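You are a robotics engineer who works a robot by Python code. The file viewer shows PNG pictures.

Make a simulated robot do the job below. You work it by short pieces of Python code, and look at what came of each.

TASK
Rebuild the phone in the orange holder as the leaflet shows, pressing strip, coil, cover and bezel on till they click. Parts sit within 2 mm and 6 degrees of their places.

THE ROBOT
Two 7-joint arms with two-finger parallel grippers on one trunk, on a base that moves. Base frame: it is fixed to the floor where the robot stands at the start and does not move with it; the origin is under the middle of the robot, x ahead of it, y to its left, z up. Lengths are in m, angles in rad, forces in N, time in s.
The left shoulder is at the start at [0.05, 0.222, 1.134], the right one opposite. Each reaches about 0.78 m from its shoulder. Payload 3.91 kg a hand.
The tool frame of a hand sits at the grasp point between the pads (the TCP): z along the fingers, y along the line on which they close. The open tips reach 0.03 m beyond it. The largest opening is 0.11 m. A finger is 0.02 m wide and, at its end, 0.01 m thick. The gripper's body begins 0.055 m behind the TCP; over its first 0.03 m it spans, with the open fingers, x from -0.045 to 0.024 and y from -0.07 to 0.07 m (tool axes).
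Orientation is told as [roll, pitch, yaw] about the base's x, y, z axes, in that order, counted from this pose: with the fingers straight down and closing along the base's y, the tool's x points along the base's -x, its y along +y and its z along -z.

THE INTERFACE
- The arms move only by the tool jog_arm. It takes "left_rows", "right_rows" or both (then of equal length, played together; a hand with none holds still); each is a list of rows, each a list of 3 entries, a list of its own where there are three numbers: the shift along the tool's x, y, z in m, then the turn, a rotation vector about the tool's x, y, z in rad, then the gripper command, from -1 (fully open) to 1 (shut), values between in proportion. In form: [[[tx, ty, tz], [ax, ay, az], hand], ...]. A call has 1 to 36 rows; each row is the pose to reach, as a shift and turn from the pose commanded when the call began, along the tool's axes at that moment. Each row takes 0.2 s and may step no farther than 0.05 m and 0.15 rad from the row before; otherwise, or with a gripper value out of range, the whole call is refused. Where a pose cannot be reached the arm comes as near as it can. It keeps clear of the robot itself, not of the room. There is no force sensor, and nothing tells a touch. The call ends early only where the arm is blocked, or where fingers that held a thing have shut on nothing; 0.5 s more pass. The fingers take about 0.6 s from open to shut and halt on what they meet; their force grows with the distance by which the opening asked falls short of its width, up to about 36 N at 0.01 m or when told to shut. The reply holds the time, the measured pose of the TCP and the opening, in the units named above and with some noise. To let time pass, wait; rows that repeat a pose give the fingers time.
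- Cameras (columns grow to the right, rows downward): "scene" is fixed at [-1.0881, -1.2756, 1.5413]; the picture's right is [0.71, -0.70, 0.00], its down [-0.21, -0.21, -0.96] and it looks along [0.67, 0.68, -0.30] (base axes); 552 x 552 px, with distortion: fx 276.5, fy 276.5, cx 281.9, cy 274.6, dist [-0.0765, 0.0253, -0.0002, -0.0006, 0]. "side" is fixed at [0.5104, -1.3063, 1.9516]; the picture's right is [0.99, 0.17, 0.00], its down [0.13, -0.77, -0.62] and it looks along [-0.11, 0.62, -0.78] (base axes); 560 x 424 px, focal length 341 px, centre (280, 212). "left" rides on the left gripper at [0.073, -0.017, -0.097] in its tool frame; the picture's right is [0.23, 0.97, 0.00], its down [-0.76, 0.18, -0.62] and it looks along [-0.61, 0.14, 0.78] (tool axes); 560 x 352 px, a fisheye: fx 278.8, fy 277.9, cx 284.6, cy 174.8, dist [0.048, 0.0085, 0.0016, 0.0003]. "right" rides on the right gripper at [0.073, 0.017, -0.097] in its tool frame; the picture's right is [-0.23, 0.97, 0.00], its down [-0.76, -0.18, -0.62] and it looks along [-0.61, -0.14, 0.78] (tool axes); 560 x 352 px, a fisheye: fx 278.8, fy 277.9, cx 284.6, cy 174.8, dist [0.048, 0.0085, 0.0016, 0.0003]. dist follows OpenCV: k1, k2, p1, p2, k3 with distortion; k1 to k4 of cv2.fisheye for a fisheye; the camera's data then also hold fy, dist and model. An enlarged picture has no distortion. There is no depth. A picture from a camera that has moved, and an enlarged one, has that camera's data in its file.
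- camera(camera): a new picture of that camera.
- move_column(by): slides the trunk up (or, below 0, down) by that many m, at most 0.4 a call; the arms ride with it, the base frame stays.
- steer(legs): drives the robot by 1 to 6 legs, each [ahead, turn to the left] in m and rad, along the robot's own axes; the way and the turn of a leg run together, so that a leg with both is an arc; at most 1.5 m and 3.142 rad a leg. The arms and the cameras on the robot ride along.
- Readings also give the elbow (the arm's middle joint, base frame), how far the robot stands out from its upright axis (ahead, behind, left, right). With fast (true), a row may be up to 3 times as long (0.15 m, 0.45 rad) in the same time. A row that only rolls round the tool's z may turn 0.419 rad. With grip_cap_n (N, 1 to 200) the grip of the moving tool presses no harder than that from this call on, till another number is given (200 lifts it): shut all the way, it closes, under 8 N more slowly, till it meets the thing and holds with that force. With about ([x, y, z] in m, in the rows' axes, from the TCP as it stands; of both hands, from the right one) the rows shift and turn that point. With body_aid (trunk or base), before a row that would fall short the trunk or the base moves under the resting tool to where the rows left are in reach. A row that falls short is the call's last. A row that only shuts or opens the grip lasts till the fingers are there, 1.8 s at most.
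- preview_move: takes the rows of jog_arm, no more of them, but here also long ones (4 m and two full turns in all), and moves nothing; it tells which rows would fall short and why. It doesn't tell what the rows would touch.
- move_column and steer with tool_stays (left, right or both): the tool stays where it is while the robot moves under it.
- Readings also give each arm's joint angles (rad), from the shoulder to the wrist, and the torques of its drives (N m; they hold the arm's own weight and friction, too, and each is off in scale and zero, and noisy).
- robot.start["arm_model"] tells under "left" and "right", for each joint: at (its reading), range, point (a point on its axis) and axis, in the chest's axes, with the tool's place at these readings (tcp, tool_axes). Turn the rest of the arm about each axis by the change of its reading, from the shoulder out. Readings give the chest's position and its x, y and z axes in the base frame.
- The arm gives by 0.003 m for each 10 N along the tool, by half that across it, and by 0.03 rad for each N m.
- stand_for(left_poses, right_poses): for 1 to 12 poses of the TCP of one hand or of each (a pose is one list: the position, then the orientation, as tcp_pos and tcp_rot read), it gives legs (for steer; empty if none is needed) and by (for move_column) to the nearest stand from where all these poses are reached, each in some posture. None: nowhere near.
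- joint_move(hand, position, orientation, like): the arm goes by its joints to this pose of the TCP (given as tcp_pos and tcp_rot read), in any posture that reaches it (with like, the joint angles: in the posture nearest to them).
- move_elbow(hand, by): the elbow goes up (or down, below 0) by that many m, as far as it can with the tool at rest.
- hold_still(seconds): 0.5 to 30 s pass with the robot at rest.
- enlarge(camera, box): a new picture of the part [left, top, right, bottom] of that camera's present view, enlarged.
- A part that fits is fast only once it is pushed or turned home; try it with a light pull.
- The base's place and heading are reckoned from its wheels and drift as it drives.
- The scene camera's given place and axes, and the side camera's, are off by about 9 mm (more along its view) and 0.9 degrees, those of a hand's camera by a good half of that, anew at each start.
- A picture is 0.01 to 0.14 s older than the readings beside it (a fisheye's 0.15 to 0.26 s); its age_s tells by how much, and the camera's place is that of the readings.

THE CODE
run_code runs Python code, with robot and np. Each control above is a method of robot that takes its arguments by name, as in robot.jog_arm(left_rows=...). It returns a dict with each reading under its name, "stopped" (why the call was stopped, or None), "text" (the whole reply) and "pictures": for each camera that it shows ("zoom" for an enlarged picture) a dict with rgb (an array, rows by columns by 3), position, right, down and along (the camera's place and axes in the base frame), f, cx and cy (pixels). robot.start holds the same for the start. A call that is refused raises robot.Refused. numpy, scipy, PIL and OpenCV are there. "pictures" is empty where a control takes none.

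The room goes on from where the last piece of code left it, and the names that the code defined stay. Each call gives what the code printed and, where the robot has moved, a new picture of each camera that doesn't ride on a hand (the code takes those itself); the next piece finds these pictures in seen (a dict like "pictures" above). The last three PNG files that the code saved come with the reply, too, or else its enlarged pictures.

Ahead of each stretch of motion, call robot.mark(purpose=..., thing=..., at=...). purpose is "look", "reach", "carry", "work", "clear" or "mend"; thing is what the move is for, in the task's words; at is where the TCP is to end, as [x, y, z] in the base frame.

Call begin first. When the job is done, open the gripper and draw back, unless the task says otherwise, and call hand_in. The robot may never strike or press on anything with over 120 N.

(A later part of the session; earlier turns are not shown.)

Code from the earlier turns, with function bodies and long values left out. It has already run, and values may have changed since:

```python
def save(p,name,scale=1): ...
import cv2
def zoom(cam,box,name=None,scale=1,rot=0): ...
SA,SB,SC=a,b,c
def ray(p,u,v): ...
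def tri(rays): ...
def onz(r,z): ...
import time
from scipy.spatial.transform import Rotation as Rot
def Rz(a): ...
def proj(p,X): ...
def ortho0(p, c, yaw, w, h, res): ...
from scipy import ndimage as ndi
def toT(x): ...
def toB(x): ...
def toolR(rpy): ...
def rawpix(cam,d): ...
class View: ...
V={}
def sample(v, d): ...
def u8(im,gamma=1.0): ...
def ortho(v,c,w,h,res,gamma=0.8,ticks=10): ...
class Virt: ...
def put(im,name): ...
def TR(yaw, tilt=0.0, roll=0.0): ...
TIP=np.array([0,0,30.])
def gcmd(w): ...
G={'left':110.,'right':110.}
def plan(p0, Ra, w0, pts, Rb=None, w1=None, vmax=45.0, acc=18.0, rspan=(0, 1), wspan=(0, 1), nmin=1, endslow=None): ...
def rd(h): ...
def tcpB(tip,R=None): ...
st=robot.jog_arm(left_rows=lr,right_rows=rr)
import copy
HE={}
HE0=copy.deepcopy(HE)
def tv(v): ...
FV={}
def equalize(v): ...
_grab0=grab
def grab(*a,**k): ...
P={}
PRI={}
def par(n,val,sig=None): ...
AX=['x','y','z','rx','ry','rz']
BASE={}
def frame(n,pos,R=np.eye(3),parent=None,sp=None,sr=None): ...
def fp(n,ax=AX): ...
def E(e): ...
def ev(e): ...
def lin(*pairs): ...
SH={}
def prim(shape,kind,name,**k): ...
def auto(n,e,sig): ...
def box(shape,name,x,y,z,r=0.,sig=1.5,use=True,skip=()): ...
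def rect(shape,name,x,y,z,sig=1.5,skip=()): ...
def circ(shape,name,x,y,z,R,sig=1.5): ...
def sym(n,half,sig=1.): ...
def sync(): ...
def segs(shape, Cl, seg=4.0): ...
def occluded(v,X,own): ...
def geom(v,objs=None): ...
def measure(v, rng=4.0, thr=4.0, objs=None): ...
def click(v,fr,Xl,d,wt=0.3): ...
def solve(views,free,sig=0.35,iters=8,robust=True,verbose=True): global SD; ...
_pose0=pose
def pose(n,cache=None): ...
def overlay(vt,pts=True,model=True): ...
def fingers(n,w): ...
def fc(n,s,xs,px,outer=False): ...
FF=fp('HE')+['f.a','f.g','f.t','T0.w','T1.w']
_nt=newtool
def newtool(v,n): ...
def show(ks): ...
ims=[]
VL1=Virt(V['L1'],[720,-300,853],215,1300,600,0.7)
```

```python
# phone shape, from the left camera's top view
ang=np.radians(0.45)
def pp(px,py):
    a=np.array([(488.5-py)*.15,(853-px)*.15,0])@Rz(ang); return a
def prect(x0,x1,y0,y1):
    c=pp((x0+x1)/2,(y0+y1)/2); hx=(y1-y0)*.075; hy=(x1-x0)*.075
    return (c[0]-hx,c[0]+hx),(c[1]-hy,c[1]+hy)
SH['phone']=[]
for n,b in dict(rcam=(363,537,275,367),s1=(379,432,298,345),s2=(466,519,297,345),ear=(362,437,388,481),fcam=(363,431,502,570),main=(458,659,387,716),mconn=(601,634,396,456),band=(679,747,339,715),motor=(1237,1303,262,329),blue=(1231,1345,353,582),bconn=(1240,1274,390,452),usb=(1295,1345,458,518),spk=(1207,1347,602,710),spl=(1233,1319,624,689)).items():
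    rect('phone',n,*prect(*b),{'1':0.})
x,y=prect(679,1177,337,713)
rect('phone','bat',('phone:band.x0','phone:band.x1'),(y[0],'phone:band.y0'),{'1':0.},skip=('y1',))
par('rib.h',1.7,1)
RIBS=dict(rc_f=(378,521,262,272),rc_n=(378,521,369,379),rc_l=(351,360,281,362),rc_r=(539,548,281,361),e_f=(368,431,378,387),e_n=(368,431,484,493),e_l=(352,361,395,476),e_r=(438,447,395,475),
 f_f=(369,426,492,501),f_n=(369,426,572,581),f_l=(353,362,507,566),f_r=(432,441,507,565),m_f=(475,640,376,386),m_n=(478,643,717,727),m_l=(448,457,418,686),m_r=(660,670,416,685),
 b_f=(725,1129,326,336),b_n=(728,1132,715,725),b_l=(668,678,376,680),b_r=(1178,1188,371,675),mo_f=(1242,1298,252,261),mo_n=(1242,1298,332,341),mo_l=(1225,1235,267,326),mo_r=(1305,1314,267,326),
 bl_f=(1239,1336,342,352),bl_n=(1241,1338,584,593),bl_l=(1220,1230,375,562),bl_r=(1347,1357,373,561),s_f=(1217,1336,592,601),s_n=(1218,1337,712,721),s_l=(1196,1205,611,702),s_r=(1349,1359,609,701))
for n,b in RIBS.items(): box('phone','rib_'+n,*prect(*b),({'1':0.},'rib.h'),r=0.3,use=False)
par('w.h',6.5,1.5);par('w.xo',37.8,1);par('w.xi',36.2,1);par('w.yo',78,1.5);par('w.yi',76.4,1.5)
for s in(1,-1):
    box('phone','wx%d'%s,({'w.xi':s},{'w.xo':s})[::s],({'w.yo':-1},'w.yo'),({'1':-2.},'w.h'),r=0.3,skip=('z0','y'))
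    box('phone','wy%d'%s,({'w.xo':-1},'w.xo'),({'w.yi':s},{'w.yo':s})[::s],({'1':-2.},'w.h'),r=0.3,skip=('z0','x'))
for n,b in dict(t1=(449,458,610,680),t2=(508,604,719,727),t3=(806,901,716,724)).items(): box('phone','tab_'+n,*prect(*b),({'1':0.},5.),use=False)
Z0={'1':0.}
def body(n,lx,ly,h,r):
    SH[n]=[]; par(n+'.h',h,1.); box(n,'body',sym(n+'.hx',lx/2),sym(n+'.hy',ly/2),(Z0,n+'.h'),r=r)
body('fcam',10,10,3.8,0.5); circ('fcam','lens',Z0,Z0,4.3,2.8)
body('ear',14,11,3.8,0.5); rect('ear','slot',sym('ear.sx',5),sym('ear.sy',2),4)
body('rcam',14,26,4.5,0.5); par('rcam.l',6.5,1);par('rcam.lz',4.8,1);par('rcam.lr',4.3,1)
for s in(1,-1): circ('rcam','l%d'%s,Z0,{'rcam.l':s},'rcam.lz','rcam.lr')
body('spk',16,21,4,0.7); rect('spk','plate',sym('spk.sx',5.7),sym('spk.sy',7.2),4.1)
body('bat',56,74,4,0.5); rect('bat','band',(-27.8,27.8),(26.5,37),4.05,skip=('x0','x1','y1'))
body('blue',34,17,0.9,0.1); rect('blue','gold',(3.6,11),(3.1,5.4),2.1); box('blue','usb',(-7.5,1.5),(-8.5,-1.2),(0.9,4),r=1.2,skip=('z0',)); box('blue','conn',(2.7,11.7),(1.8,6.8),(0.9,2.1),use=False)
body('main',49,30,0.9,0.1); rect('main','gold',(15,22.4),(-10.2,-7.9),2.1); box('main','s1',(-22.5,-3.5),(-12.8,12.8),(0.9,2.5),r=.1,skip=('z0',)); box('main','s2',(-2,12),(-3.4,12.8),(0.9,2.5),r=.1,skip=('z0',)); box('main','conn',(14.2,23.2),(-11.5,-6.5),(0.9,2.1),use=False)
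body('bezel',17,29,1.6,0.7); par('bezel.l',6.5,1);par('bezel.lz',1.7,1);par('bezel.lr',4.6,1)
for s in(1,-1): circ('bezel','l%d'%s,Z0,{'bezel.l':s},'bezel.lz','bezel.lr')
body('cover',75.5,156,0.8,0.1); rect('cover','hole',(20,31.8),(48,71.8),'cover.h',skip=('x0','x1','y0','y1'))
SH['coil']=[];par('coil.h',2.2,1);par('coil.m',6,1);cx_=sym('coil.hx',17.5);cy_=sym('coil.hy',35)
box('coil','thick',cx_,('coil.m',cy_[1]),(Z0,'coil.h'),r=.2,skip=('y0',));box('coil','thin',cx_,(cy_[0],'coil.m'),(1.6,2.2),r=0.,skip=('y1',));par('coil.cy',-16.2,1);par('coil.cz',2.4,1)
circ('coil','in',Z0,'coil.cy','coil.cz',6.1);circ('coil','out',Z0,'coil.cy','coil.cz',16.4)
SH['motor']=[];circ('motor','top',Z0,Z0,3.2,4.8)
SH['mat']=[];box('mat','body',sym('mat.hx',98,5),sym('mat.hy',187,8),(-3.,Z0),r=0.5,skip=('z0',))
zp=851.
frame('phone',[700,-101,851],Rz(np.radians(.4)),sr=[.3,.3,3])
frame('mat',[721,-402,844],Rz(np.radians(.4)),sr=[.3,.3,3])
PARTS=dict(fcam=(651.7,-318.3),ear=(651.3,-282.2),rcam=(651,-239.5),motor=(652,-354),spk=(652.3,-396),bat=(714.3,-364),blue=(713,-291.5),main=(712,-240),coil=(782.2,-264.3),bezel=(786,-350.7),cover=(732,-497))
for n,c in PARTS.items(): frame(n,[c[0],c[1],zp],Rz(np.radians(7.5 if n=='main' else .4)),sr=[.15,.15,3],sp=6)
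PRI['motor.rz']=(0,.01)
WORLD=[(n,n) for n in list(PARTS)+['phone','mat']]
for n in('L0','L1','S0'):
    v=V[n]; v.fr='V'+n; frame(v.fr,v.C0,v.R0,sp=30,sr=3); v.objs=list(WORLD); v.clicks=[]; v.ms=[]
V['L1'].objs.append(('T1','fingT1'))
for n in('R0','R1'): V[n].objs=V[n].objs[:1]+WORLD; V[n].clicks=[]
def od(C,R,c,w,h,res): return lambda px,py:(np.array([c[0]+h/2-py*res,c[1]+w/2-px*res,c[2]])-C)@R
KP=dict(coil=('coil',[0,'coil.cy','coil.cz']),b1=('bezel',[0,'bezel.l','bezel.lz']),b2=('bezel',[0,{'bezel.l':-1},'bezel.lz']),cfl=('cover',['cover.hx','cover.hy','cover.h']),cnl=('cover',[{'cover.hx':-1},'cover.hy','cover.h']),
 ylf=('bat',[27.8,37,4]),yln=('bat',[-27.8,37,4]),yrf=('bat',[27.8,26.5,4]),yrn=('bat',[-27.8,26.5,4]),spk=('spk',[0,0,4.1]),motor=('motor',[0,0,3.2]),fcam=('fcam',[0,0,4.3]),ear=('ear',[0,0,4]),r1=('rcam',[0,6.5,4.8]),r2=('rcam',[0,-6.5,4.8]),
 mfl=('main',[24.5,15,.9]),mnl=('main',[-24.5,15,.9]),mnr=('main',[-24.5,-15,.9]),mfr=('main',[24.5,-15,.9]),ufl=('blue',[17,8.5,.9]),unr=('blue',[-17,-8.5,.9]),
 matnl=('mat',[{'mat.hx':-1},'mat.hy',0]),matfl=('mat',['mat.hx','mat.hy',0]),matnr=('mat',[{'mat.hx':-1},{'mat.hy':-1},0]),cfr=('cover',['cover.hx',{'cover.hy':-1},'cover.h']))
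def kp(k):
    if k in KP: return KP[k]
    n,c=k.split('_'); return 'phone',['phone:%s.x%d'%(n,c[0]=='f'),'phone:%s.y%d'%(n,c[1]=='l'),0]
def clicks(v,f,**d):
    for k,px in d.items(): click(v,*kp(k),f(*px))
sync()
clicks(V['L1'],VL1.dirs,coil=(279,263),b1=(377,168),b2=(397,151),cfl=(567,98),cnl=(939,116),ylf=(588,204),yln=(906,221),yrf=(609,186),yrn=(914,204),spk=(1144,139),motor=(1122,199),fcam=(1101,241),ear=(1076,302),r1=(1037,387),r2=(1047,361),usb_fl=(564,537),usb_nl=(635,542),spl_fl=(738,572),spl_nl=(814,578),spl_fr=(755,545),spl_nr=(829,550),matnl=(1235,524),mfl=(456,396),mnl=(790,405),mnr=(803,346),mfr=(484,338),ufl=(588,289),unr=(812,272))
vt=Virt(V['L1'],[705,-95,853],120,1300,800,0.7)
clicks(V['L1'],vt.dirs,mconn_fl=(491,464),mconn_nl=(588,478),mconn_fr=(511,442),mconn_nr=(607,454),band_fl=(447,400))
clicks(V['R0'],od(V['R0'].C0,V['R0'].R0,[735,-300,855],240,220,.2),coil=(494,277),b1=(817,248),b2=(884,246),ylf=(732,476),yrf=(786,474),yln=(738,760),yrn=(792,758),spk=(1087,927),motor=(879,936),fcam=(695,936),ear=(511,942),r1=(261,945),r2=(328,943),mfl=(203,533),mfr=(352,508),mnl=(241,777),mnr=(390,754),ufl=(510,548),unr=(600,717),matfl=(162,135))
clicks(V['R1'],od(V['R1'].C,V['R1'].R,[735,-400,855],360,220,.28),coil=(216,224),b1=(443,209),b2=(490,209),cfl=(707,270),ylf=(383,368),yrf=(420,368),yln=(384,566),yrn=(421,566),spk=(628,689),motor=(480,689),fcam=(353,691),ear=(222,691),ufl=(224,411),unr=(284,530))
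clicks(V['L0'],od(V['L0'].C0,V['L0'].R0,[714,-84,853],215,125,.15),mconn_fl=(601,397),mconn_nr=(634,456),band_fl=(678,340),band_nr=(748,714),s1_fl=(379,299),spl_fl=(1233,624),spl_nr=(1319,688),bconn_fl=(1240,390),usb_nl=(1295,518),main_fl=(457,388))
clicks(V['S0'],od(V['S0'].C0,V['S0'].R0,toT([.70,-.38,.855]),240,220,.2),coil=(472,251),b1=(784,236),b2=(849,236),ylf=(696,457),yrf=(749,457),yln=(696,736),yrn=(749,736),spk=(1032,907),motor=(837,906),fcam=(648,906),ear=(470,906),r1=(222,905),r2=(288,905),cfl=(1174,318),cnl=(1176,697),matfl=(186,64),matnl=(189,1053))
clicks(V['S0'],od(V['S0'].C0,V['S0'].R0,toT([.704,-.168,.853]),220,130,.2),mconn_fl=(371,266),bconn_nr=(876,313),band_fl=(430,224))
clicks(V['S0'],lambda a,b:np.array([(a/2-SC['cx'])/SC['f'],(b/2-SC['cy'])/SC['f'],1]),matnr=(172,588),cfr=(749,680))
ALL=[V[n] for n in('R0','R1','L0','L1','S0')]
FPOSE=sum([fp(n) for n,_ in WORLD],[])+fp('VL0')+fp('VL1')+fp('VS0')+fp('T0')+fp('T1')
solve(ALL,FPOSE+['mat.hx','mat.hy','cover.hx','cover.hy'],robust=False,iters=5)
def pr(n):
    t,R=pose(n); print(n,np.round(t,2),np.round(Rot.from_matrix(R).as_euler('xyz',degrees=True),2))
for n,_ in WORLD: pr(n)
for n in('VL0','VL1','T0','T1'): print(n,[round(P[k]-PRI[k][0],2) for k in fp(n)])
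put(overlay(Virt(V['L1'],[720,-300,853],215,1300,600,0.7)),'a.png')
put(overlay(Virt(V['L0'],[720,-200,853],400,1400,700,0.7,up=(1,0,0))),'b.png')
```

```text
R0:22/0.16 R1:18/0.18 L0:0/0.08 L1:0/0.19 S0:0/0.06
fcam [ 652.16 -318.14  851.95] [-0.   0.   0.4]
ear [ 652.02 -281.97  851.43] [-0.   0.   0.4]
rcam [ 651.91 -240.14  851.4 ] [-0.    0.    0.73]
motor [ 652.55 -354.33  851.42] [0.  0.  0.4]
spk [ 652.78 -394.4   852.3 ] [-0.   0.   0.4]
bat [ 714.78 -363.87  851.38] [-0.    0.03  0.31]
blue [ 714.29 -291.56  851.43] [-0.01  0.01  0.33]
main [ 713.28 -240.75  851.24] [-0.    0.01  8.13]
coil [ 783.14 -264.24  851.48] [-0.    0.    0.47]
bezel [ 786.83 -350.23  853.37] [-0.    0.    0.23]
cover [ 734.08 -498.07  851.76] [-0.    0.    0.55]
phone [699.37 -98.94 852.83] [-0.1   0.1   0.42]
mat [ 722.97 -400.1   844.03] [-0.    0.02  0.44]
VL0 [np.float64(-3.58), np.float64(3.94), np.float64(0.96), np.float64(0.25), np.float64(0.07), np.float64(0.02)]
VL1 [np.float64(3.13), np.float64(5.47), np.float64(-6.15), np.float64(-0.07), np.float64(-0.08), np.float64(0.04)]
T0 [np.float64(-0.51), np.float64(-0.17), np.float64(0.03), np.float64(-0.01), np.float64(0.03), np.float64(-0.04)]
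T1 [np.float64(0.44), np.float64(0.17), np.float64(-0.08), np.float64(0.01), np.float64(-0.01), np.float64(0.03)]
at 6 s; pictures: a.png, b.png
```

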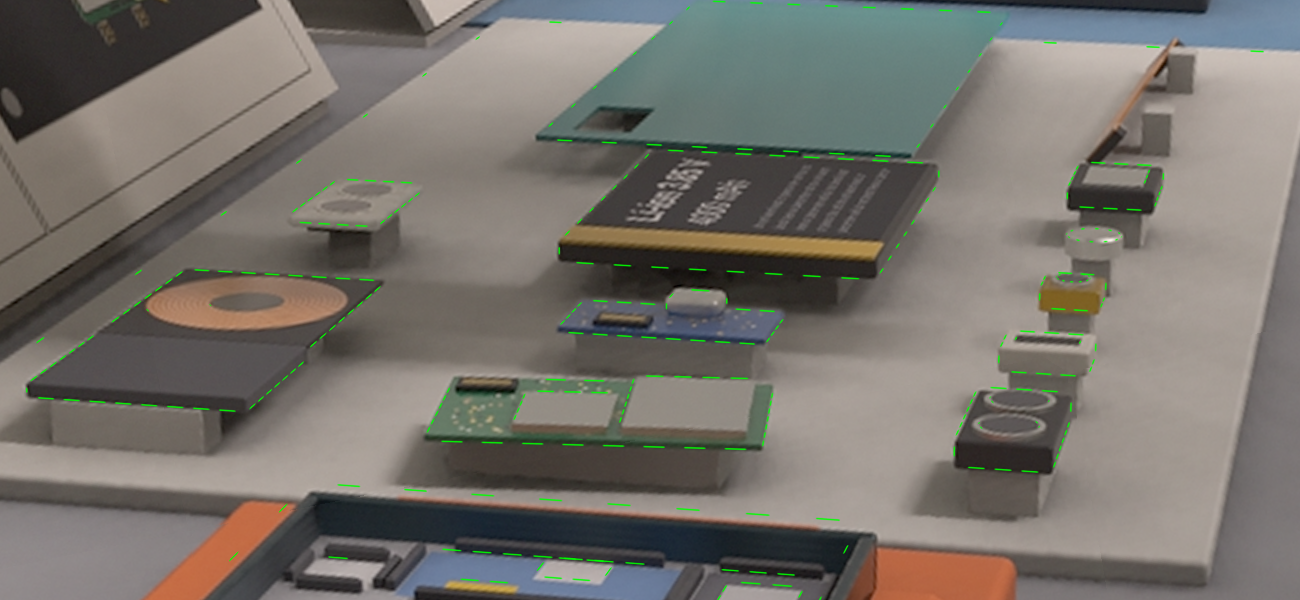

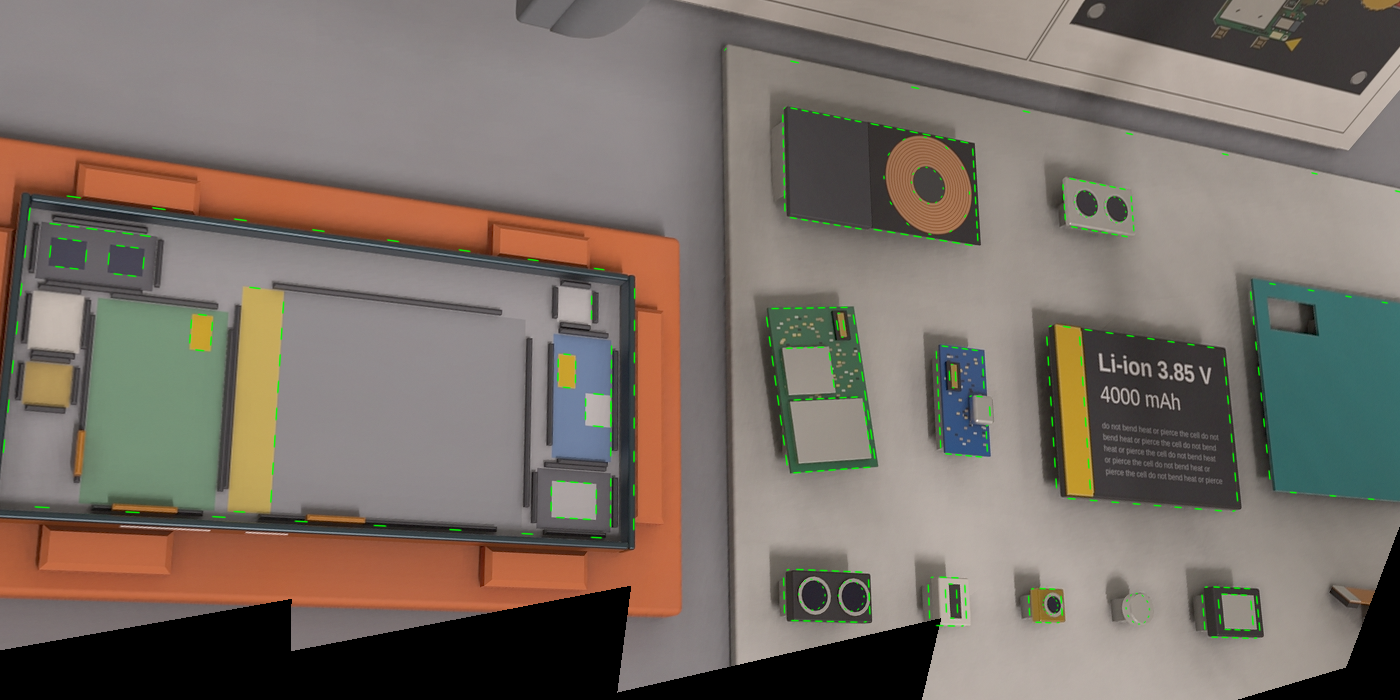

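```python
def occluded(v,X,own):
    hit=np.zeros(len(X),bool)
    oz=np.array([ev(w['z']) if w['kind']=='rect' else ev(w['c'][2]) if w['kind']=='circ' else -1e9 for w in own])
    for fr,shape in v.objs:
        t,R=pose(fr); o=R.T@(v.C-t); d=(X-v.C)@R; L=np.linalg.norm(d,axis=1)
        ids={id(q) for q in SH[shape]}; same=np.array([id(w) in ids for w in own]); oid=np.array([id(w) for w in own])
        for q in SH[shape]:
            if q['kind']!='box': continue
            b=np.array([[ev(e) for e in ee] for ee in q['b']])
            with np.errstate(all='ignore'):
                t0=(b[:,0]-o)/d; t1=(b[:,1]-o)/d
            tn=np.minimum(t0,t1).max(1); tf=np.maximum(t0,t1).min(1)
            hit|=(tn<tf)&(tf>0)&(tn<1-0.8/L)&(oid!=id(q))&~(same&(oz>b[2,1]-0.4))
    return hit
box('phone','holder',sym('ho.hx',53,2),sym('ho.hy',94,2),({'1':-11},par('ho.z',-2.5,1.5)),r=1.5,skip=('z0',))
par('cl.z',1.8,1.5);par('cl.x0',38.8,1);par('cl.x1',45.7,1);par('cl.y0',39.5,1);par('cl.y1',65,1);par('ce.x',29.3,1);par('ce.y0',79.8,1);par('ce.y1',86.6,1)
for s in(1,-1):
    for t in(1,-1):
        rect('phone','cl%d%d'%(s,t),({'cl.x0':s},{'cl.x1':s})[::s],({'cl.y0':t},{'cl.y1':t})[::t],'cl.z',skip=('x0',) if s>0 else ('x1',))
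        box('phone','clb%d%d'%(s,t),({'cl.x0':s},{'cl.x1':s})[::s],({'cl.y0':t},{'cl.y1':t})[::t],({'1':-2},'cl.z'),use=False)
    rect('phone','ce%d'%s,({'ce.x':-1},'ce.x'),({'ce.y0':s},{'ce.y1':s})[::s],'cl.z',skip=('y0',) if s>0 else ('y1',))
    box('phone','ceb%d'%s,({'ce.x':-1},'ce.x'),({'ce.y0':s},{'ce.y1':s})[::s],({'1':-2},'cl.z'),use=False)
def shp(views):
    ks=set()
    for v in views:
        for m in v.ms:
            for e in m['X']: ks|=set(e)
    return sorted(k for k in ks if k in PRI)
for v in ALL:
    for m in v.clicks: m['wt']=0.1
for rng in(3,2,1.3):
    for v in ALL: measure(v,rng*(0.5 if v.cam=='side' else 1),3)
    solve(ALL,FPOSE+shp(ALL)+fp('HE'))
for n,_ in WORLD: pr(n)
for n in('VL0','VL1','T0','T1'): print(n,np.array([P[k]-PRI[k][0] for k in fp(n)]).round(2))
show(fp('HE'));show([k for k in shp(ALL) if not k.startswith('phone:')])
put(overlay(Virt(V['L1'],[710,-140,853],190,1300,800,0.7)),'a.png')
put(overlay(Virt(V['L0'],[700,-98,853],200,1400,800,0.7,up=(1,0,0))),'b.png')
```

```text
R0:528/0.09 R1:269/0.11 L0:520/0.09 L1:554/0.11 S0:601/0.07
R0:540/0.10 R1:272/0.09 L0:550/0.06 L1:544/0.11 S0:589/0.08
R0:531/0.09 R1:268/0.09 L0:573/0.06 L1:550/0.10 S0:602/0.07
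fcam [ 651.87 -317.81  853.18] [0.01 0.01 0.08]
ear [ 651.61 -281.94  853.11] [ 0.03 -0.01  0.64]
rcam [ 651.23 -240.08  853.13] [0.02 0.02 0.4 ]
motor [ 652.19 -353.78  852.93] [-0.03 -0.01  0.4 ]
spk [ 652.52 -393.66  853.08] [ 0.03 -0.03  0.49]
bat [ 714.15 -363.17  853.13] [0.07 0.04 0.47]
blue [ 713.47 -291.29  853.26] [-0.04 -0.03  0.43]
main [ 712.28 -240.65  853.98] [ 0.08 -0.16  8.13]
coil [ 781.72 -264.35  853.22] [-0.01  0.03  0.47]
bezel [ 785.54 -349.57  855.1 ] [-0.11  0.    0.35]
cover [ 732.91 -496.77  854.43] [-0.09  0.12  0.36]
phone [ 697.96 -100.07  854.81] [0.05 0.01 0.48]
mat [ 722.55 -399.    845.87] [ 0.02 -0.05  0.45]
VL0 [-5.3   2.01 -2.08  0.25 -0.22  0.  ]
VL1 [ 2.4   1.39 -4.66  0.01 -0.06  0.12]
T0 [-0.1   0.2   0.17 -0.03  0.   -0.11]
T1 [ 0.09 -0.23 -0.36  0.05  0.    0.11]
{'HE.x': (70.73, 0.49), 'HE.y': (18.41, 0.09), 'HE.z': (-120.07, 0.18), 'HE.rx': (-0.35, 0.04), 'HE.ry': (0.18, 0.05), 'HE.rz': (0.6, 0.03)}
{'T0.o': (0.0, 0.03), 'T0.w': (110.05, 0.08), 'T1.o': (-0.0, 0.03), 'T1.w': (25.95, 0.08), 'bat.h': (3.9, 0.12), 'bat.hx': (27.73, 0.05), 'bat.hy': (36.74, 0.07), 'bat:band.x0': (-27.8, 1.5), 'bat:band.x1': (27.8, 1.5), 'bat:band.y0': (26.43, 0.07), 'bat:band.z': (4.01, 0.1), 'bezel.h': (1.3, 0.17), 'bezel.hx': (8.21, 0.06), 'bezel.hy': (14.77, 0.07), 'bezel.l': (6.47, 0.03), 'bezel.lr': (4.54, 0.02), 'bezel.lz': (1.57, 0.1), 'blue.h': (1.1, 0.11), 'blue.hx': (16.89, 0.04), 'blue.hy': (8.47, 0.03), 'blue:gold.x0': (3.34, 0.08), 'blue:gold.x1': (10.75, 0.08), 'blue:gold.y0': (3.27, 0.07), 'blue:gold.y1': (5.48, 0.07), 'blue:gold.z': (1.93, 0.13), 'blue:usb.x0': (-7.4, 0.09), 'blue:usb.x1': (1.53, 0.07), 'blue:usb.y0': (-8.52, 0.08), 'blue:usb.y1': (-1.27, 0.11), 'blue:usb.z0': (0.95, 1.5), 'blue:usb.z1': (4.19, 0.16), 'ce.x': (29.1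, 0.12), 'ce.y0': (79.8, 1.0), 'ce.y1': (86.69, 0.14), 'cl.x0': (38.8, 1.0), 'cl.x1': (46.85, 0.08), 'cl.y0': (39.37, 0.08), 'cl.y1': (64.35, 0.11), 'cl.z': (2.52, 0.04), 'coil.cy': (-15.96, 0.04), 'coil.cz': (2.47, 0.1), 'coil.h': (2.2, 0.11), 'coil.hx': (17.42, 0.05), 'coil.hy': (34.85, 0.06), 'coil.m': (6.0, 1.0), 'coil:in.R': (6.06, 0.02), 'coil:out.R': (16.25, 0.03), 'coil:thin.z0': (1.63, 0.1), 'coil:thin.z1': (2.27, 0.13), 'cover.h': (0.02, 0.2), 'cover.hx': (38.04, 0.09), 'cover.hy': (78.15, 0.18), 'ear.h': (3.6, 0.15), 'ear.hx': (6.99, 0.03), 'ear.hy': (5.45, 0.03), 'ear.sx': (4.97, 0.04), 'ear.sy': (1.98, 0.03), 'ear:slot.z': (4.1, 0.12), 'f.a': (9.63, 0.47), 'f.g': (0.56, 0.09), 'f.t': (3.52, 0.07), 'fcam.h': (3.89, 0.16), 'fcam.hx': (4.97, 0.03), 'fcam.hy': (4.98, 0.04), 'fcam:lens.R': (2.58, 0.02), 'fcam:lens.z': (4.66, 0.11), 'ho.hx': (53.56, 0.1), 'ho.hy': (95.67, 0.15), 'ho.z': (-2.78, 0.08), 'main.h': (0.08, 0.13), 'main.hx': (24.48, 0.05), 'main.hy': (14.96, 0.04), 'main:gold.x0': (14.79, 0.23), 'main:gold.x1': (22.4, 1.5), 'main:gold.y0': (-10.34, 0.71), 'main:gold.y1': (-7.9, 1.5), 'main:gold.z': (1.28, 0.45), 'main:s1.x0': (-22.5, 1.5), 'main:s1.x1': (-3.98, 0.06), 'main:s1.y0': (-11.93, 0.08), 'main:s1.y1': (13.05, 0.09), 'main:s1.z1': (1.86, 0.11), 'main:s2.x0': (-2.0, 1.5), 'main:s2.x1': (12.01, 0.08), 'main:s2.y0': (-2.96, 0.15), 'main:s2.y1': (12.99, 0.1), 'main:s2.z1': (1.68, 0.14), 'mat.hx': (99.31, 0.16), 'mat.hy': (184.38, 0.3), 'mat:body.z0': (-3.0, 1.5), 'motor:top.R': (5.01, 0.02), 'motor:top.z': (3.39, 0.9), 'rcam.h': (4.35, 0.13), 'rcam.hx': (6.89, 0.03), 'rcam.hy': (12.9, 0.04), 'rcam.l': (6.48, 0.03), 'rcam.lr': (4.15, 0.02), 'rcam.lz': (5.15, 0.09), 'spk.h': (4.59, 0.14), 'spk.hx': (7.9, 0.03), 'spk.hy': (10.38, 0.06), 'spk.sx': (5.55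, 0.03), 'spk.sy': (7.05, 0.04), 'spk:plate.z': (4.67, 0.09), 'w.h': (5.24, 0.05), 'w.xi': (34.91, 0.08), 'w.xo': (37.7, 0.08), 'w.yi': (75.83, 0.13), 'w.yo': (77.7, 0.13)}
at 6 s; pictures: a.png, b.png
```

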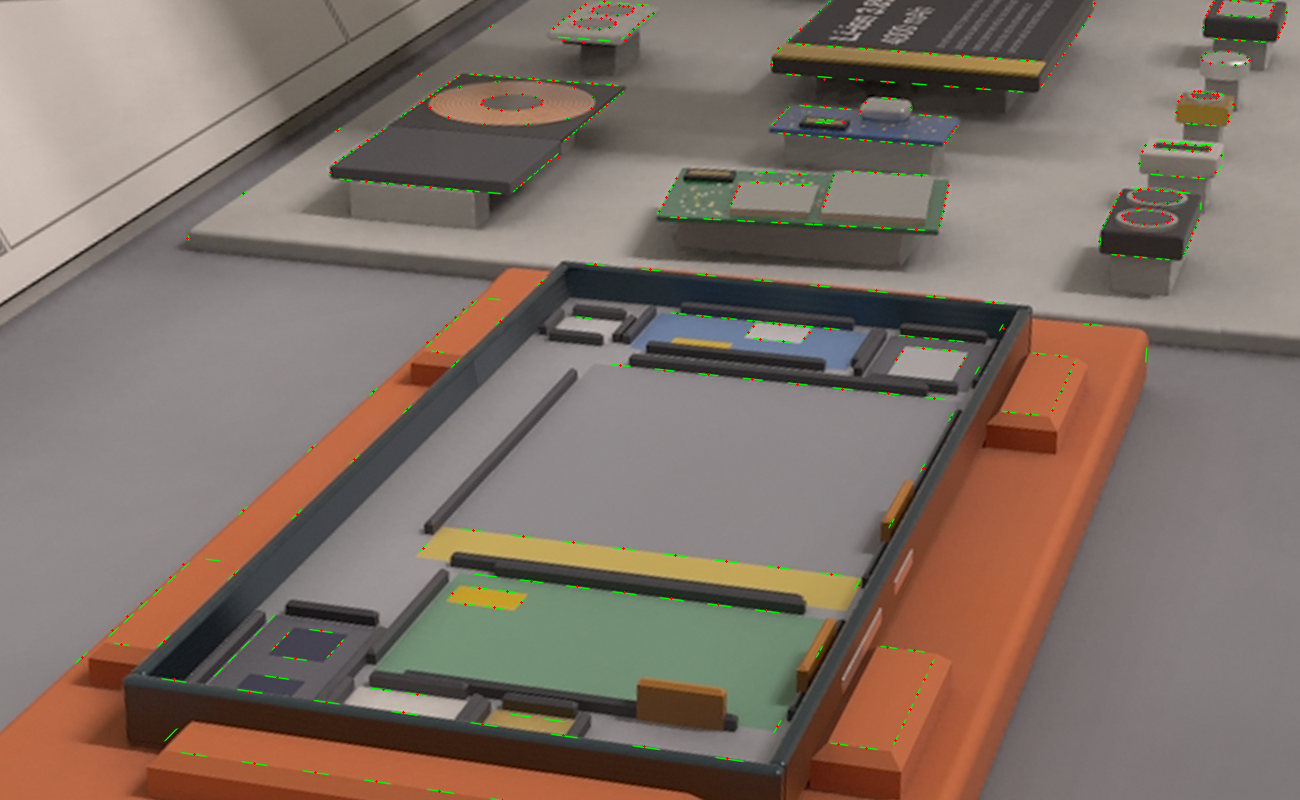

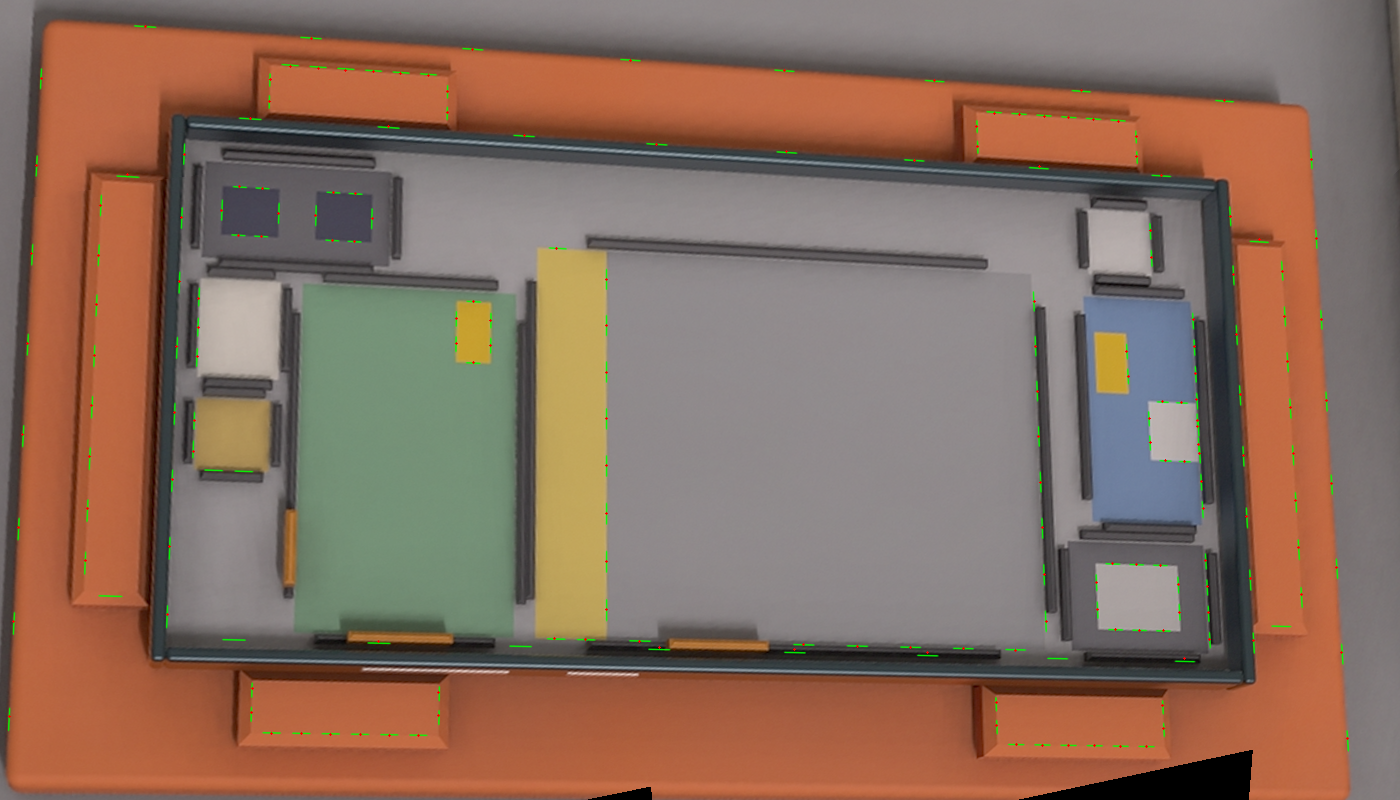

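```python
def inframe(v,fr):
    w=copy.copy(v); t,R=pose(fr); w.C=R.T@(v.C-t); w.R=R.T@v.R; return w
w=inframe(V['L0'],'phone'); print(w.C)
put(ortho(w,[0,45,0],70,80,0.08,ticks=5),'a.png')
put(ortho(w,[0,-55,0],50,80,0.08,ticks=5),'b.png')
show([k for k in shp(ALL) if k.startswith('phone:')])
```

```text
[-87.4641  84.5643 369.1082]
{'phone:band.x0': (-33.06, 0.08), 'phone:band.x1': (22.92, 0.11), 'phone:band.y0': (15.97, 0.05), 'phone:band.y1': (25.9, 0.29), 'phone:bat.y0': (-48.11, 0.09), 'phone:bconn.x0': (5.27, 0.51), 'phone:bconn.x1': (14.45, 0.48), 'phone:bconn.y0': (-62.35, 0.15), 'phone:bconn.y1': (-56.28, 0.5), 'phone:blue.x0': (-14.54, 1.5), 'phone:blue.x1': (19.81, 1.5), 'phone:blue.y0': (-73.04, 0.13), 'phone:blue.y1': (-55.75, 0.28), 'phone:ear.x0': (1.66, 1.5), 'phone:ear.x1': (16.13, 0.22), 'phone:ear.y0': (61.81, 0.2), 'phone:ear.y1': (72.99, 0.13), 'phone:fcam.x0': (-11.08, 0.54), 'phone:fcam.x1': (-1.49, 1.5), 'phone:fcam.y0': (63.35, 1.5), 'phone:fcam.y1': (73.05, 0.14), 'phone:main.x0': (-33.78, 1.5), 'phone:main.x1': (16.19, 0.28), 'phone:main.y0': (28.76, 0.13), 'phone:main.y1': (59.26, 0.12), 'phone:mconn.x0': (5.55, 0.1), 'phone:mconn.x1': (14.45, 0.1), 'phone:mconn.y0': (32.49, 0.09), 'phone:mconn.y1': (37.38, 0.09), 'phone:motor.x0': (23.43, 1.5), 'phone:motor.x1': (33.48, 1.5), 'phone:motor.y0': (-66.94, 0.15), 'phone:motor.y1': (-56.78, 0.52), 'phone:rcam.x0': (18.7, 1.5), 'phone:rcam.x1': (32.88, 0.19), 'phone:rcam.y0': (45.43, 0.14), 'phone:rcam.y1': (73.26, 0.17), 'phone:s1.x0': (22.33, 0.1), 'phone:s1.x1': (29.33, 0.1), 'phone:s1.y0': (62.44, 0.14), 'phone:s1.y1': (70.27, 0.16), 'phone:s2.x0': (22.3, 0.08), 'phone:s2.x1': (29.31, 0.09), 'phone:s2.y0': (49.48, 0.13), 'phone:s2.y1': (57.3, 0.14), 'phone:spk.x0': (-33.72, 1.5), 'phone:spk.x1':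 (-16.67, 0.51), 'phone:spk.y0': (-73.12, 0.14), 'phone:spk.y1': (-51.47, 0.4), 'phone:spl.x0': (-29.82, 0.09), 'phone:spl.x1': (-20.21, 0.08), 'phone:spl.y0': (-68.64, 0.15), 'phone:spl.y1': (-56.05, 0.14), 'phone:usb.x0': (-4.59, 0.09), 'phone:usb.x1': (4.29, 0.09), 'phone:usb.y0': (-72.93, 0.16), 'phone:usb.y1': (-65.31, 0.14)}
at 6 s; pictures: a.png, b.png
```

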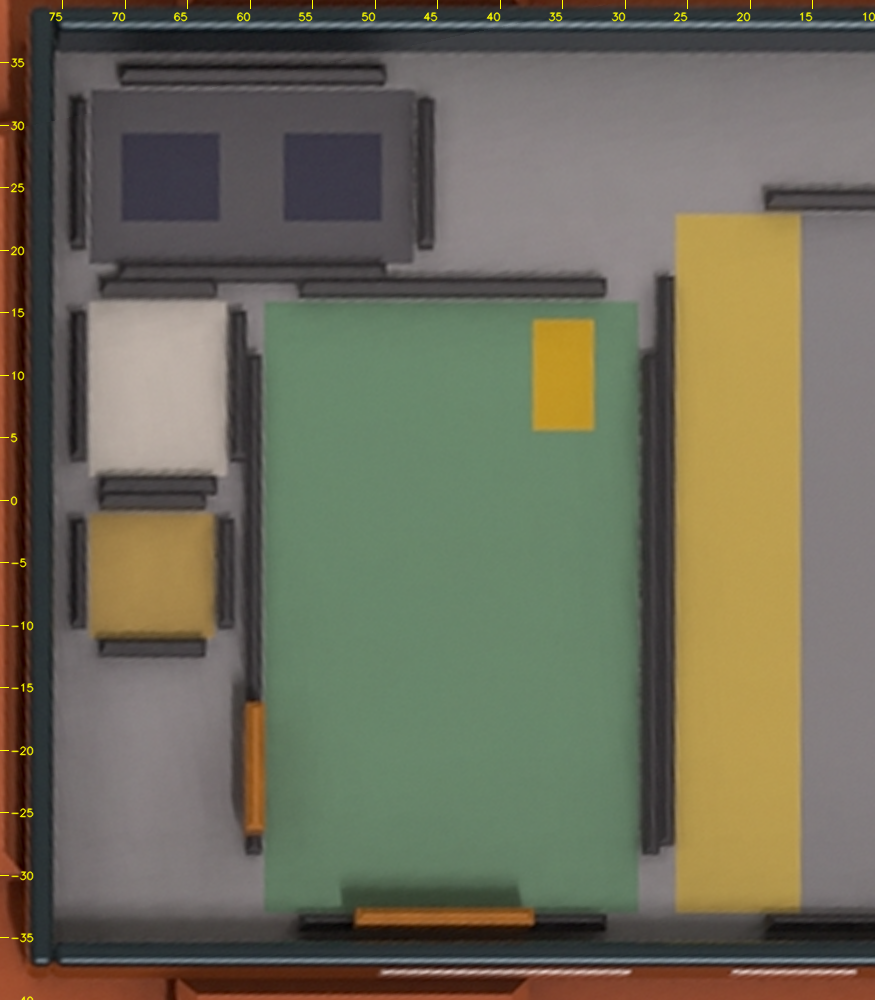

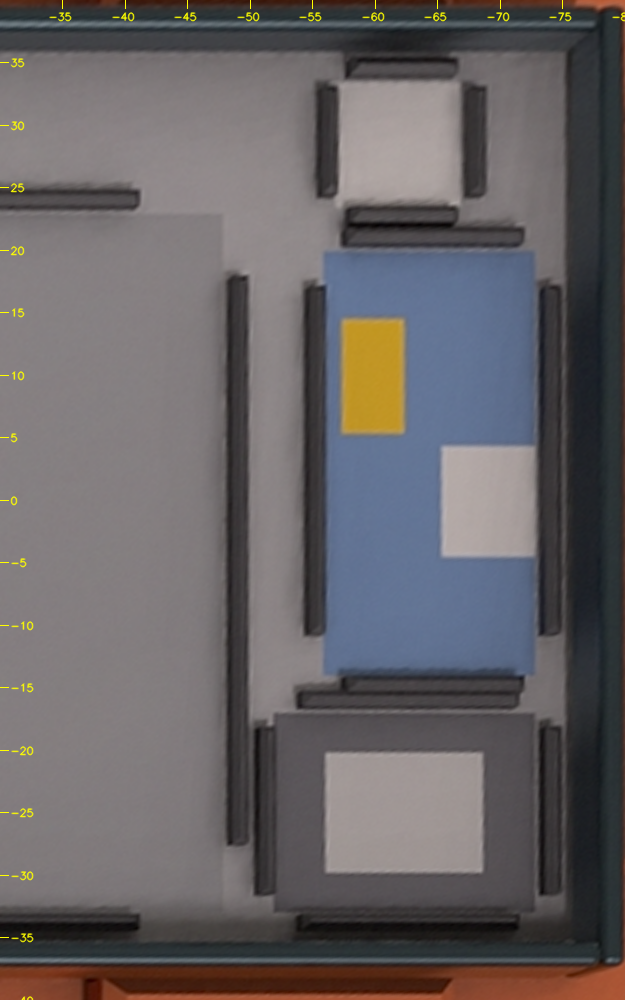

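```python
def K(x): return {'1':float(x)}
def KK(*a): return tuple(K(x) for x in a)
def fix(**d):
    for k,x in d.items():
        k=k.replace('_','.'); P[k]=x; PRI.pop(k,None)
POCK=dict(rcam=(26,60,14,26),ear=(9,67.5,14,11),fcam=(-6,68,10,10),main=(-8.5,44,49,30),bat=(-5,-11,56,74),motor=(28.5,-62,10,10),blue=(3,-64.5,34,17),spk=(-25,-62.5,16,21))
DEC=dict(POCK,s1=(26,66.5,7,7.8),s2=(26,53.5,7,7.8),mconn=(10,35,9,5),bconn=(10,-60,9,5),band=(-5,21,56,10),usb=(0,-69.25,9,7.5),spl=(-25,-62.5,9.6,12.6))
SH['phone']=[q for q in SH['phone'] if not q['name'].startswith('rib_')]
for n,(x,y,a,b) in DEC.items():
    rect('phone',n,(x-a/2,x+a/2),(y-b/2,y+b/2),Z0,sig=0.03,skip=('y1',) if n=='bat' else ('y0',) if n=='usb' else ())
fix(rib_h=1.6)
for n,(x,y,a,b) in POCK.items():
    for s in(1,-1):
        box('phone','rib_%sx%d'%(n,s),KK(x+s*(a/2+.35),x+s*(a/2+1.6))[::s],KK(y-.4*b-.4,y+.4*b+.4),(Z0,'rib.h'),use=False)
        box('phone','rib_%sy%d'%(n,s),KK(x-.4*a-.4,x+.4*a+.4),KK(y+s*(b/2+.35),y+s*(b/2+1.6))[::s],(Z0,'rib.h'),use=False)
fix(w_xi=36.4,w_yi=76.4)
for s in(1,-1):
    box('phone','wx%d'%s,({'w.xi':s},{'w.xo':s})[::s],({'w.yo':-1},'w.yo'),({'1':-2.},'w.h'),r=0.4,skip=('z0','y','x0' if s>0 else 'x1'))
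    box('phone','wy%d'%s,({'w.xo':-1},'w.xo'),({'w.yi':s},{'w.yo':s})[::s],({'1':-2.},'w.h'),r=0.4,skip=('z0','x','y0' if s>0 else 'y1'))
box('phone','tab_t1',KK(-27.5,-17),KK(59.2,60.4),KK(0,5),use=False);box('phone','tab_t2',KK(-34.4,-33.2),KK(38,52),KK(0,5),use=False);box('phone','tab_t3',KK(-34.4,-33.2),KK(-7,7),KK(0,5),use=False)
for k,x in {'main.h':1,'blue.h':1,'cover.h':.8}.items(): par(k,x,0.02)
for n in('main','cover'): P[n+'.z']-=0.8
for k in('main:s1.z1','main:s2.z1','main:gold.z'): P[k]+=0.8
P['main:gold.z']=P['blue:gold.z']=2.05;P['main:conn.z1']=P['blue:conn.z1']=2.
for n,(x,y,a,b) in POCK.items():
    if n!='motor': par(n+'.hx',a/2,.05);par(n+'.hy',b/2,.05)
par('f.a',9.8,0.05);par('motor:top.z',3.1,.1)
for rng in(2,1.3,1.0):
    for v in ALL: measure(v,rng*(0.4 if v.cam=='side' else 1),3)
    solve(ALL,FPOSE+shp(ALL)+fp('HE'))
for n,_ in WORLD: pr(n)
for n in('VL0','VL1','T0','T1'): print(n,np.array([P[k]-PRI[k][0] for k in fp(n)]).round(2))
pr('T1')
show(fp('HE'));show([k for k in shp(ALL) if k.endswith(('.h','z','z1')) or k.startswith(('w.','f.','cover','bezel'))])
```

```text
R0:547/0.11 R1:271/0.09 L0:586/0.09 L1:573/0.11 S0:608/0.08
R0:545/0.12 R1:268/0.09 L0:573/0.08 L1:563/0.11 S0:605/0.07
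R0:544/0.11 R1:267/0.08 L0:584/0.08 L1:557/0.11 S0:580/0.07
fcam [ 651.93 -317.74  852.8 ] [0.01 0.01 0.05]
ear [ 651.67 -281.79  852.73] [ 0.02 -0.01  0.65]
rcam [ 651.3  -239.85  852.84] [ 0.02 -0.    0.41]
motor [ 652.25 -353.79  852.79] [-0.03 -0.01  0.4 ]
spk [ 652.59 -393.75  852.72] [ 0.02 -0.04  0.49]
bat [ 714.34 -363.23  852.81] [0.05 0.04 0.46]
blue [ 713.65 -291.16  852.92] [-0.06 -0.02  0.47]
main [ 712.49 -240.45  852.77] [ 0.18 -0.12  8.11]
coil [ 782.   -264.17  852.91] [-0.    0.03  0.48]
bezel [ 785.84 -349.58  854.83] [-0.09  0.02  0.38]
cover [ 733.45 -496.99  852.98] [-0.22  0.1   0.23]
phone [698.04 -99.61 854.7 ] [0.1  0.   0.49]
mat [ 722.76 -399.1   845.39] [ 0.05 -0.06  0.46]
VL0 [-5.31  2.78 -2.03  0.22 -0.23 -0.01]
VL1 [ 2.29  2.19 -4.33  0.06 -0.06  0.13]
T0 [-0.18  0.18  0.34 -0.01  0.   -0.1 ]
T1 [ 0.16 -0.22 -0.49  0.04 -0.    0.11]
T1 [ 654.7  -316.95  926.19] [-180.      0.35   90.13]
{'HE.x': (70.95, 0.12), 'HE.y': (18.41, 0.09), 'HE.z': (-120.14, 0.16), 'HE.rx': (-0.36, 0.04), 'HE.ry': (0.18, 0.05), 'HE.rz': (0.6, 0.03)}
{'bat.h': (3.67, 0.11), 'bat:band.z': (3.95, 0.1), 'bezel.h': (1.16, 0.17), 'bezel.hx': (8.26, 0.06), 'bezel.hy': (14.9, 0.07), 'bezel.l': (6.48, 0.02), 'bezel.lr': (4.55, 0.02), 'bezel.lz': (1.45, 0.11), 'blue.h': (1.0, 0.02), 'blue:gold.z': (1.91, 0.12), 'blue:usb.z1': (4.18, 0.16), 'cl.z': (2.43, 0.03), 'coil.cz': (2.44, 0.1), 'coil.h': (2.18, 0.11), 'coil:thin.z1': (2.23, 0.13), 'cover.h': (0.8, 0.02), 'cover.hx': (37.88, 0.05), 'cover.hy': (78.05, 0.11), 'ear.h': (3.6, 0.14), 'ear:slot.z': (4.12, 0.12), 'f.a': (9.8, 0.05), 'f.g': (0.58, 0.08), 'f.t': (3.52, 0.07), 'fcam.h': (3.87, 0.15), 'fcam:lens.z': (4.66, 0.1), 'ho.z': (-2.91, 0.07), 'main.h': (1.0, 0.02), 'main:gold.z': (2.14, 0.15), 'main:s1.z1': (2.71, 0.1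), 'main:s2.z1': (2.58, 0.13), 'motor:top.z': (3.1, 0.1), 'rcam.h': (4.18, 0.12), 'rcam.lz': (5.08, 0.08), 'spk.h': (4.46, 0.12), 'spk:plate.z': (4.61, 0.08), 'w.h': (5.22, 0.07), 'w.xo': (37.77, 0.06), 'w.yo': (77.78, 0.07)}
at 6 s; pictures: none, as the robot has not moved
```

```python
CMD=[x.copy() for x in pose('T1')]
NT=[1]; LOG=[]
def go(pts,R=None,w=None,cap=None,hold=0,**k):
    global st
    R=CMD[1] if R is None else R
    rows=plan(CMD[0],CMD[1],G['right'],pts,R,w,**k)
    rows+=[rows[-1]]*hold
    kw={} if cap is None else dict(grip_cap_n=cap)
    st=robot.jog_arm(right_rows=rows,**kw)
    CMD[0]=np.array(pts[-1],float);CMD[1]=R.copy()
    if w is not None: G['right']=w
    p,Rr=rd('right')
    print('rows',len(rows),'t',st['t'],'stopped',st['stopped'],'read',p.round(1),'w',st['right_grip_width'],'chest z',st['chest position'][2])
    if st['stopped']: print(st['text'])
def grip(w,cap=None,n=1):
    global st
    kw={} if cap is None else dict(grip_cap_n=cap)
    st=robot.jog_arm(right_rows=[[[0,0,0],[0,0,0],gcmd(w)]]*n,**kw); G['right']=w
    print('grip t',st['t'],st['stopped'],st['right_grip_width'])
def rv(R): return np.degrees(Rot.from_matrix(R).as_rotvec())
HELD=[None]
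LASTL=['VL1']
def look(free=(),left=True,verbose=True):
    NT[0]+=1;k=NT[0];T='T%d'%k
    time.sleep(0.7)
    r=grab('right','R%d'%k,[70,0,490,240],step=70); newtool(r,T)
    if HELD[0]: BASE[HELD[0]]=(T,BASE[HELD[0]][1])
    stat=[o for o in WORLD if o[0]!=HELD[0] and o[0] not in free]
    r.objs=r.objs+WORLD; r.ms=[]
    pri={a:PRI[a] for a in fp(T)}
    for rng in(9,6,3,1.5):
        r.ms=[];measure(r,rng,3,objs=stat); solve([r],fp(T),sig=max(.35,rng/6),verbose=False)
    vs=[r]
    if left:
        l=grab('left','L%d'%k,[170,50,350,200],step=60); l.fr='VL%d'%k
        frame(l.fr,*pose(LASTL[0]),sp=.5,sr=.1); LASTL[0]=l.fr; l.objs=list(r.objs); sync()
        for rng in(4,2,1):
            l.ms=[];measure(l,rng,3,objs=stat); solve([l],fp(l.fr),verbose=False)
        vs.append(l)
    for v in vs: measure(v,1.2,1.5,objs=[r.objs[0]])
    solve(vs,fp(T)+[T+'.w',T+'.o']+(fp(l.fr) if left else []),verbose=verbose)
    t,R=pose(T); LOG.append((T,CMD[0].copy(),CMD[1].copy(),t,R,np.array(st['right_joint angles']),np.array(st['right_joint torques'])))
    print(T,'tip',t.round(2),'rot',rv(R@TR(-90).T).round(2),'| -cmd',(t-CMD[0]).round(2),rv(R@CMD[1].T).round(2),'| -read',np.array([P[a]-pri[a][0] for a in fp(T)]).round(2),'w',round(P[T+'.w'],2),round(P[T+'.o'],2))
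    if left and verbose: print('  left cam moved',np.array([P[a]-PRI[a][0] for a in fp(l.fr)]).round(2))
    global CUR,CT; CUR=vs;CT=T
    return vs
def pics(X,span=40,name='a.png',ov=False,g=0.7,W=700,H=520):
    ims=[Virt(v,X,span,W,H,g) for v in CUR]
    put(np.hstack([overlay(i) if ov else i.im for i in ims]),name); return ims
robot.mark(purpose='reach',thing='front camera',at=tcpB([651.93,-317.74,854.7]))
go([[651.93,-317.74,854.7]],TR(-89.95),20)
look(); pics(pose('fcam')[0]+[0,0,3],40,ov=True)
```

```text
rows 5 t 7.6 stopped None read [ 654.1 -317.3  855.3] w 0.0199 chest z 1.1336
R2:162/0.19 L2:516/0.11
T2 tip [ 654.26 -316.6   855.16] rot [ 0.23  0.3  -0.14] | -cmd [2.33 1.14 0.46] [ 0.23  0.3  -0.19] | -read [ 1.15  0.11 -0.21 -0.04  0.1  -0.09] w 19.9 -0.0
  left cam moved [ 0.41 -0.17  0.14  0.02 -0.02  0.03]
at 8 s; pictures: scene, side, a.png
```

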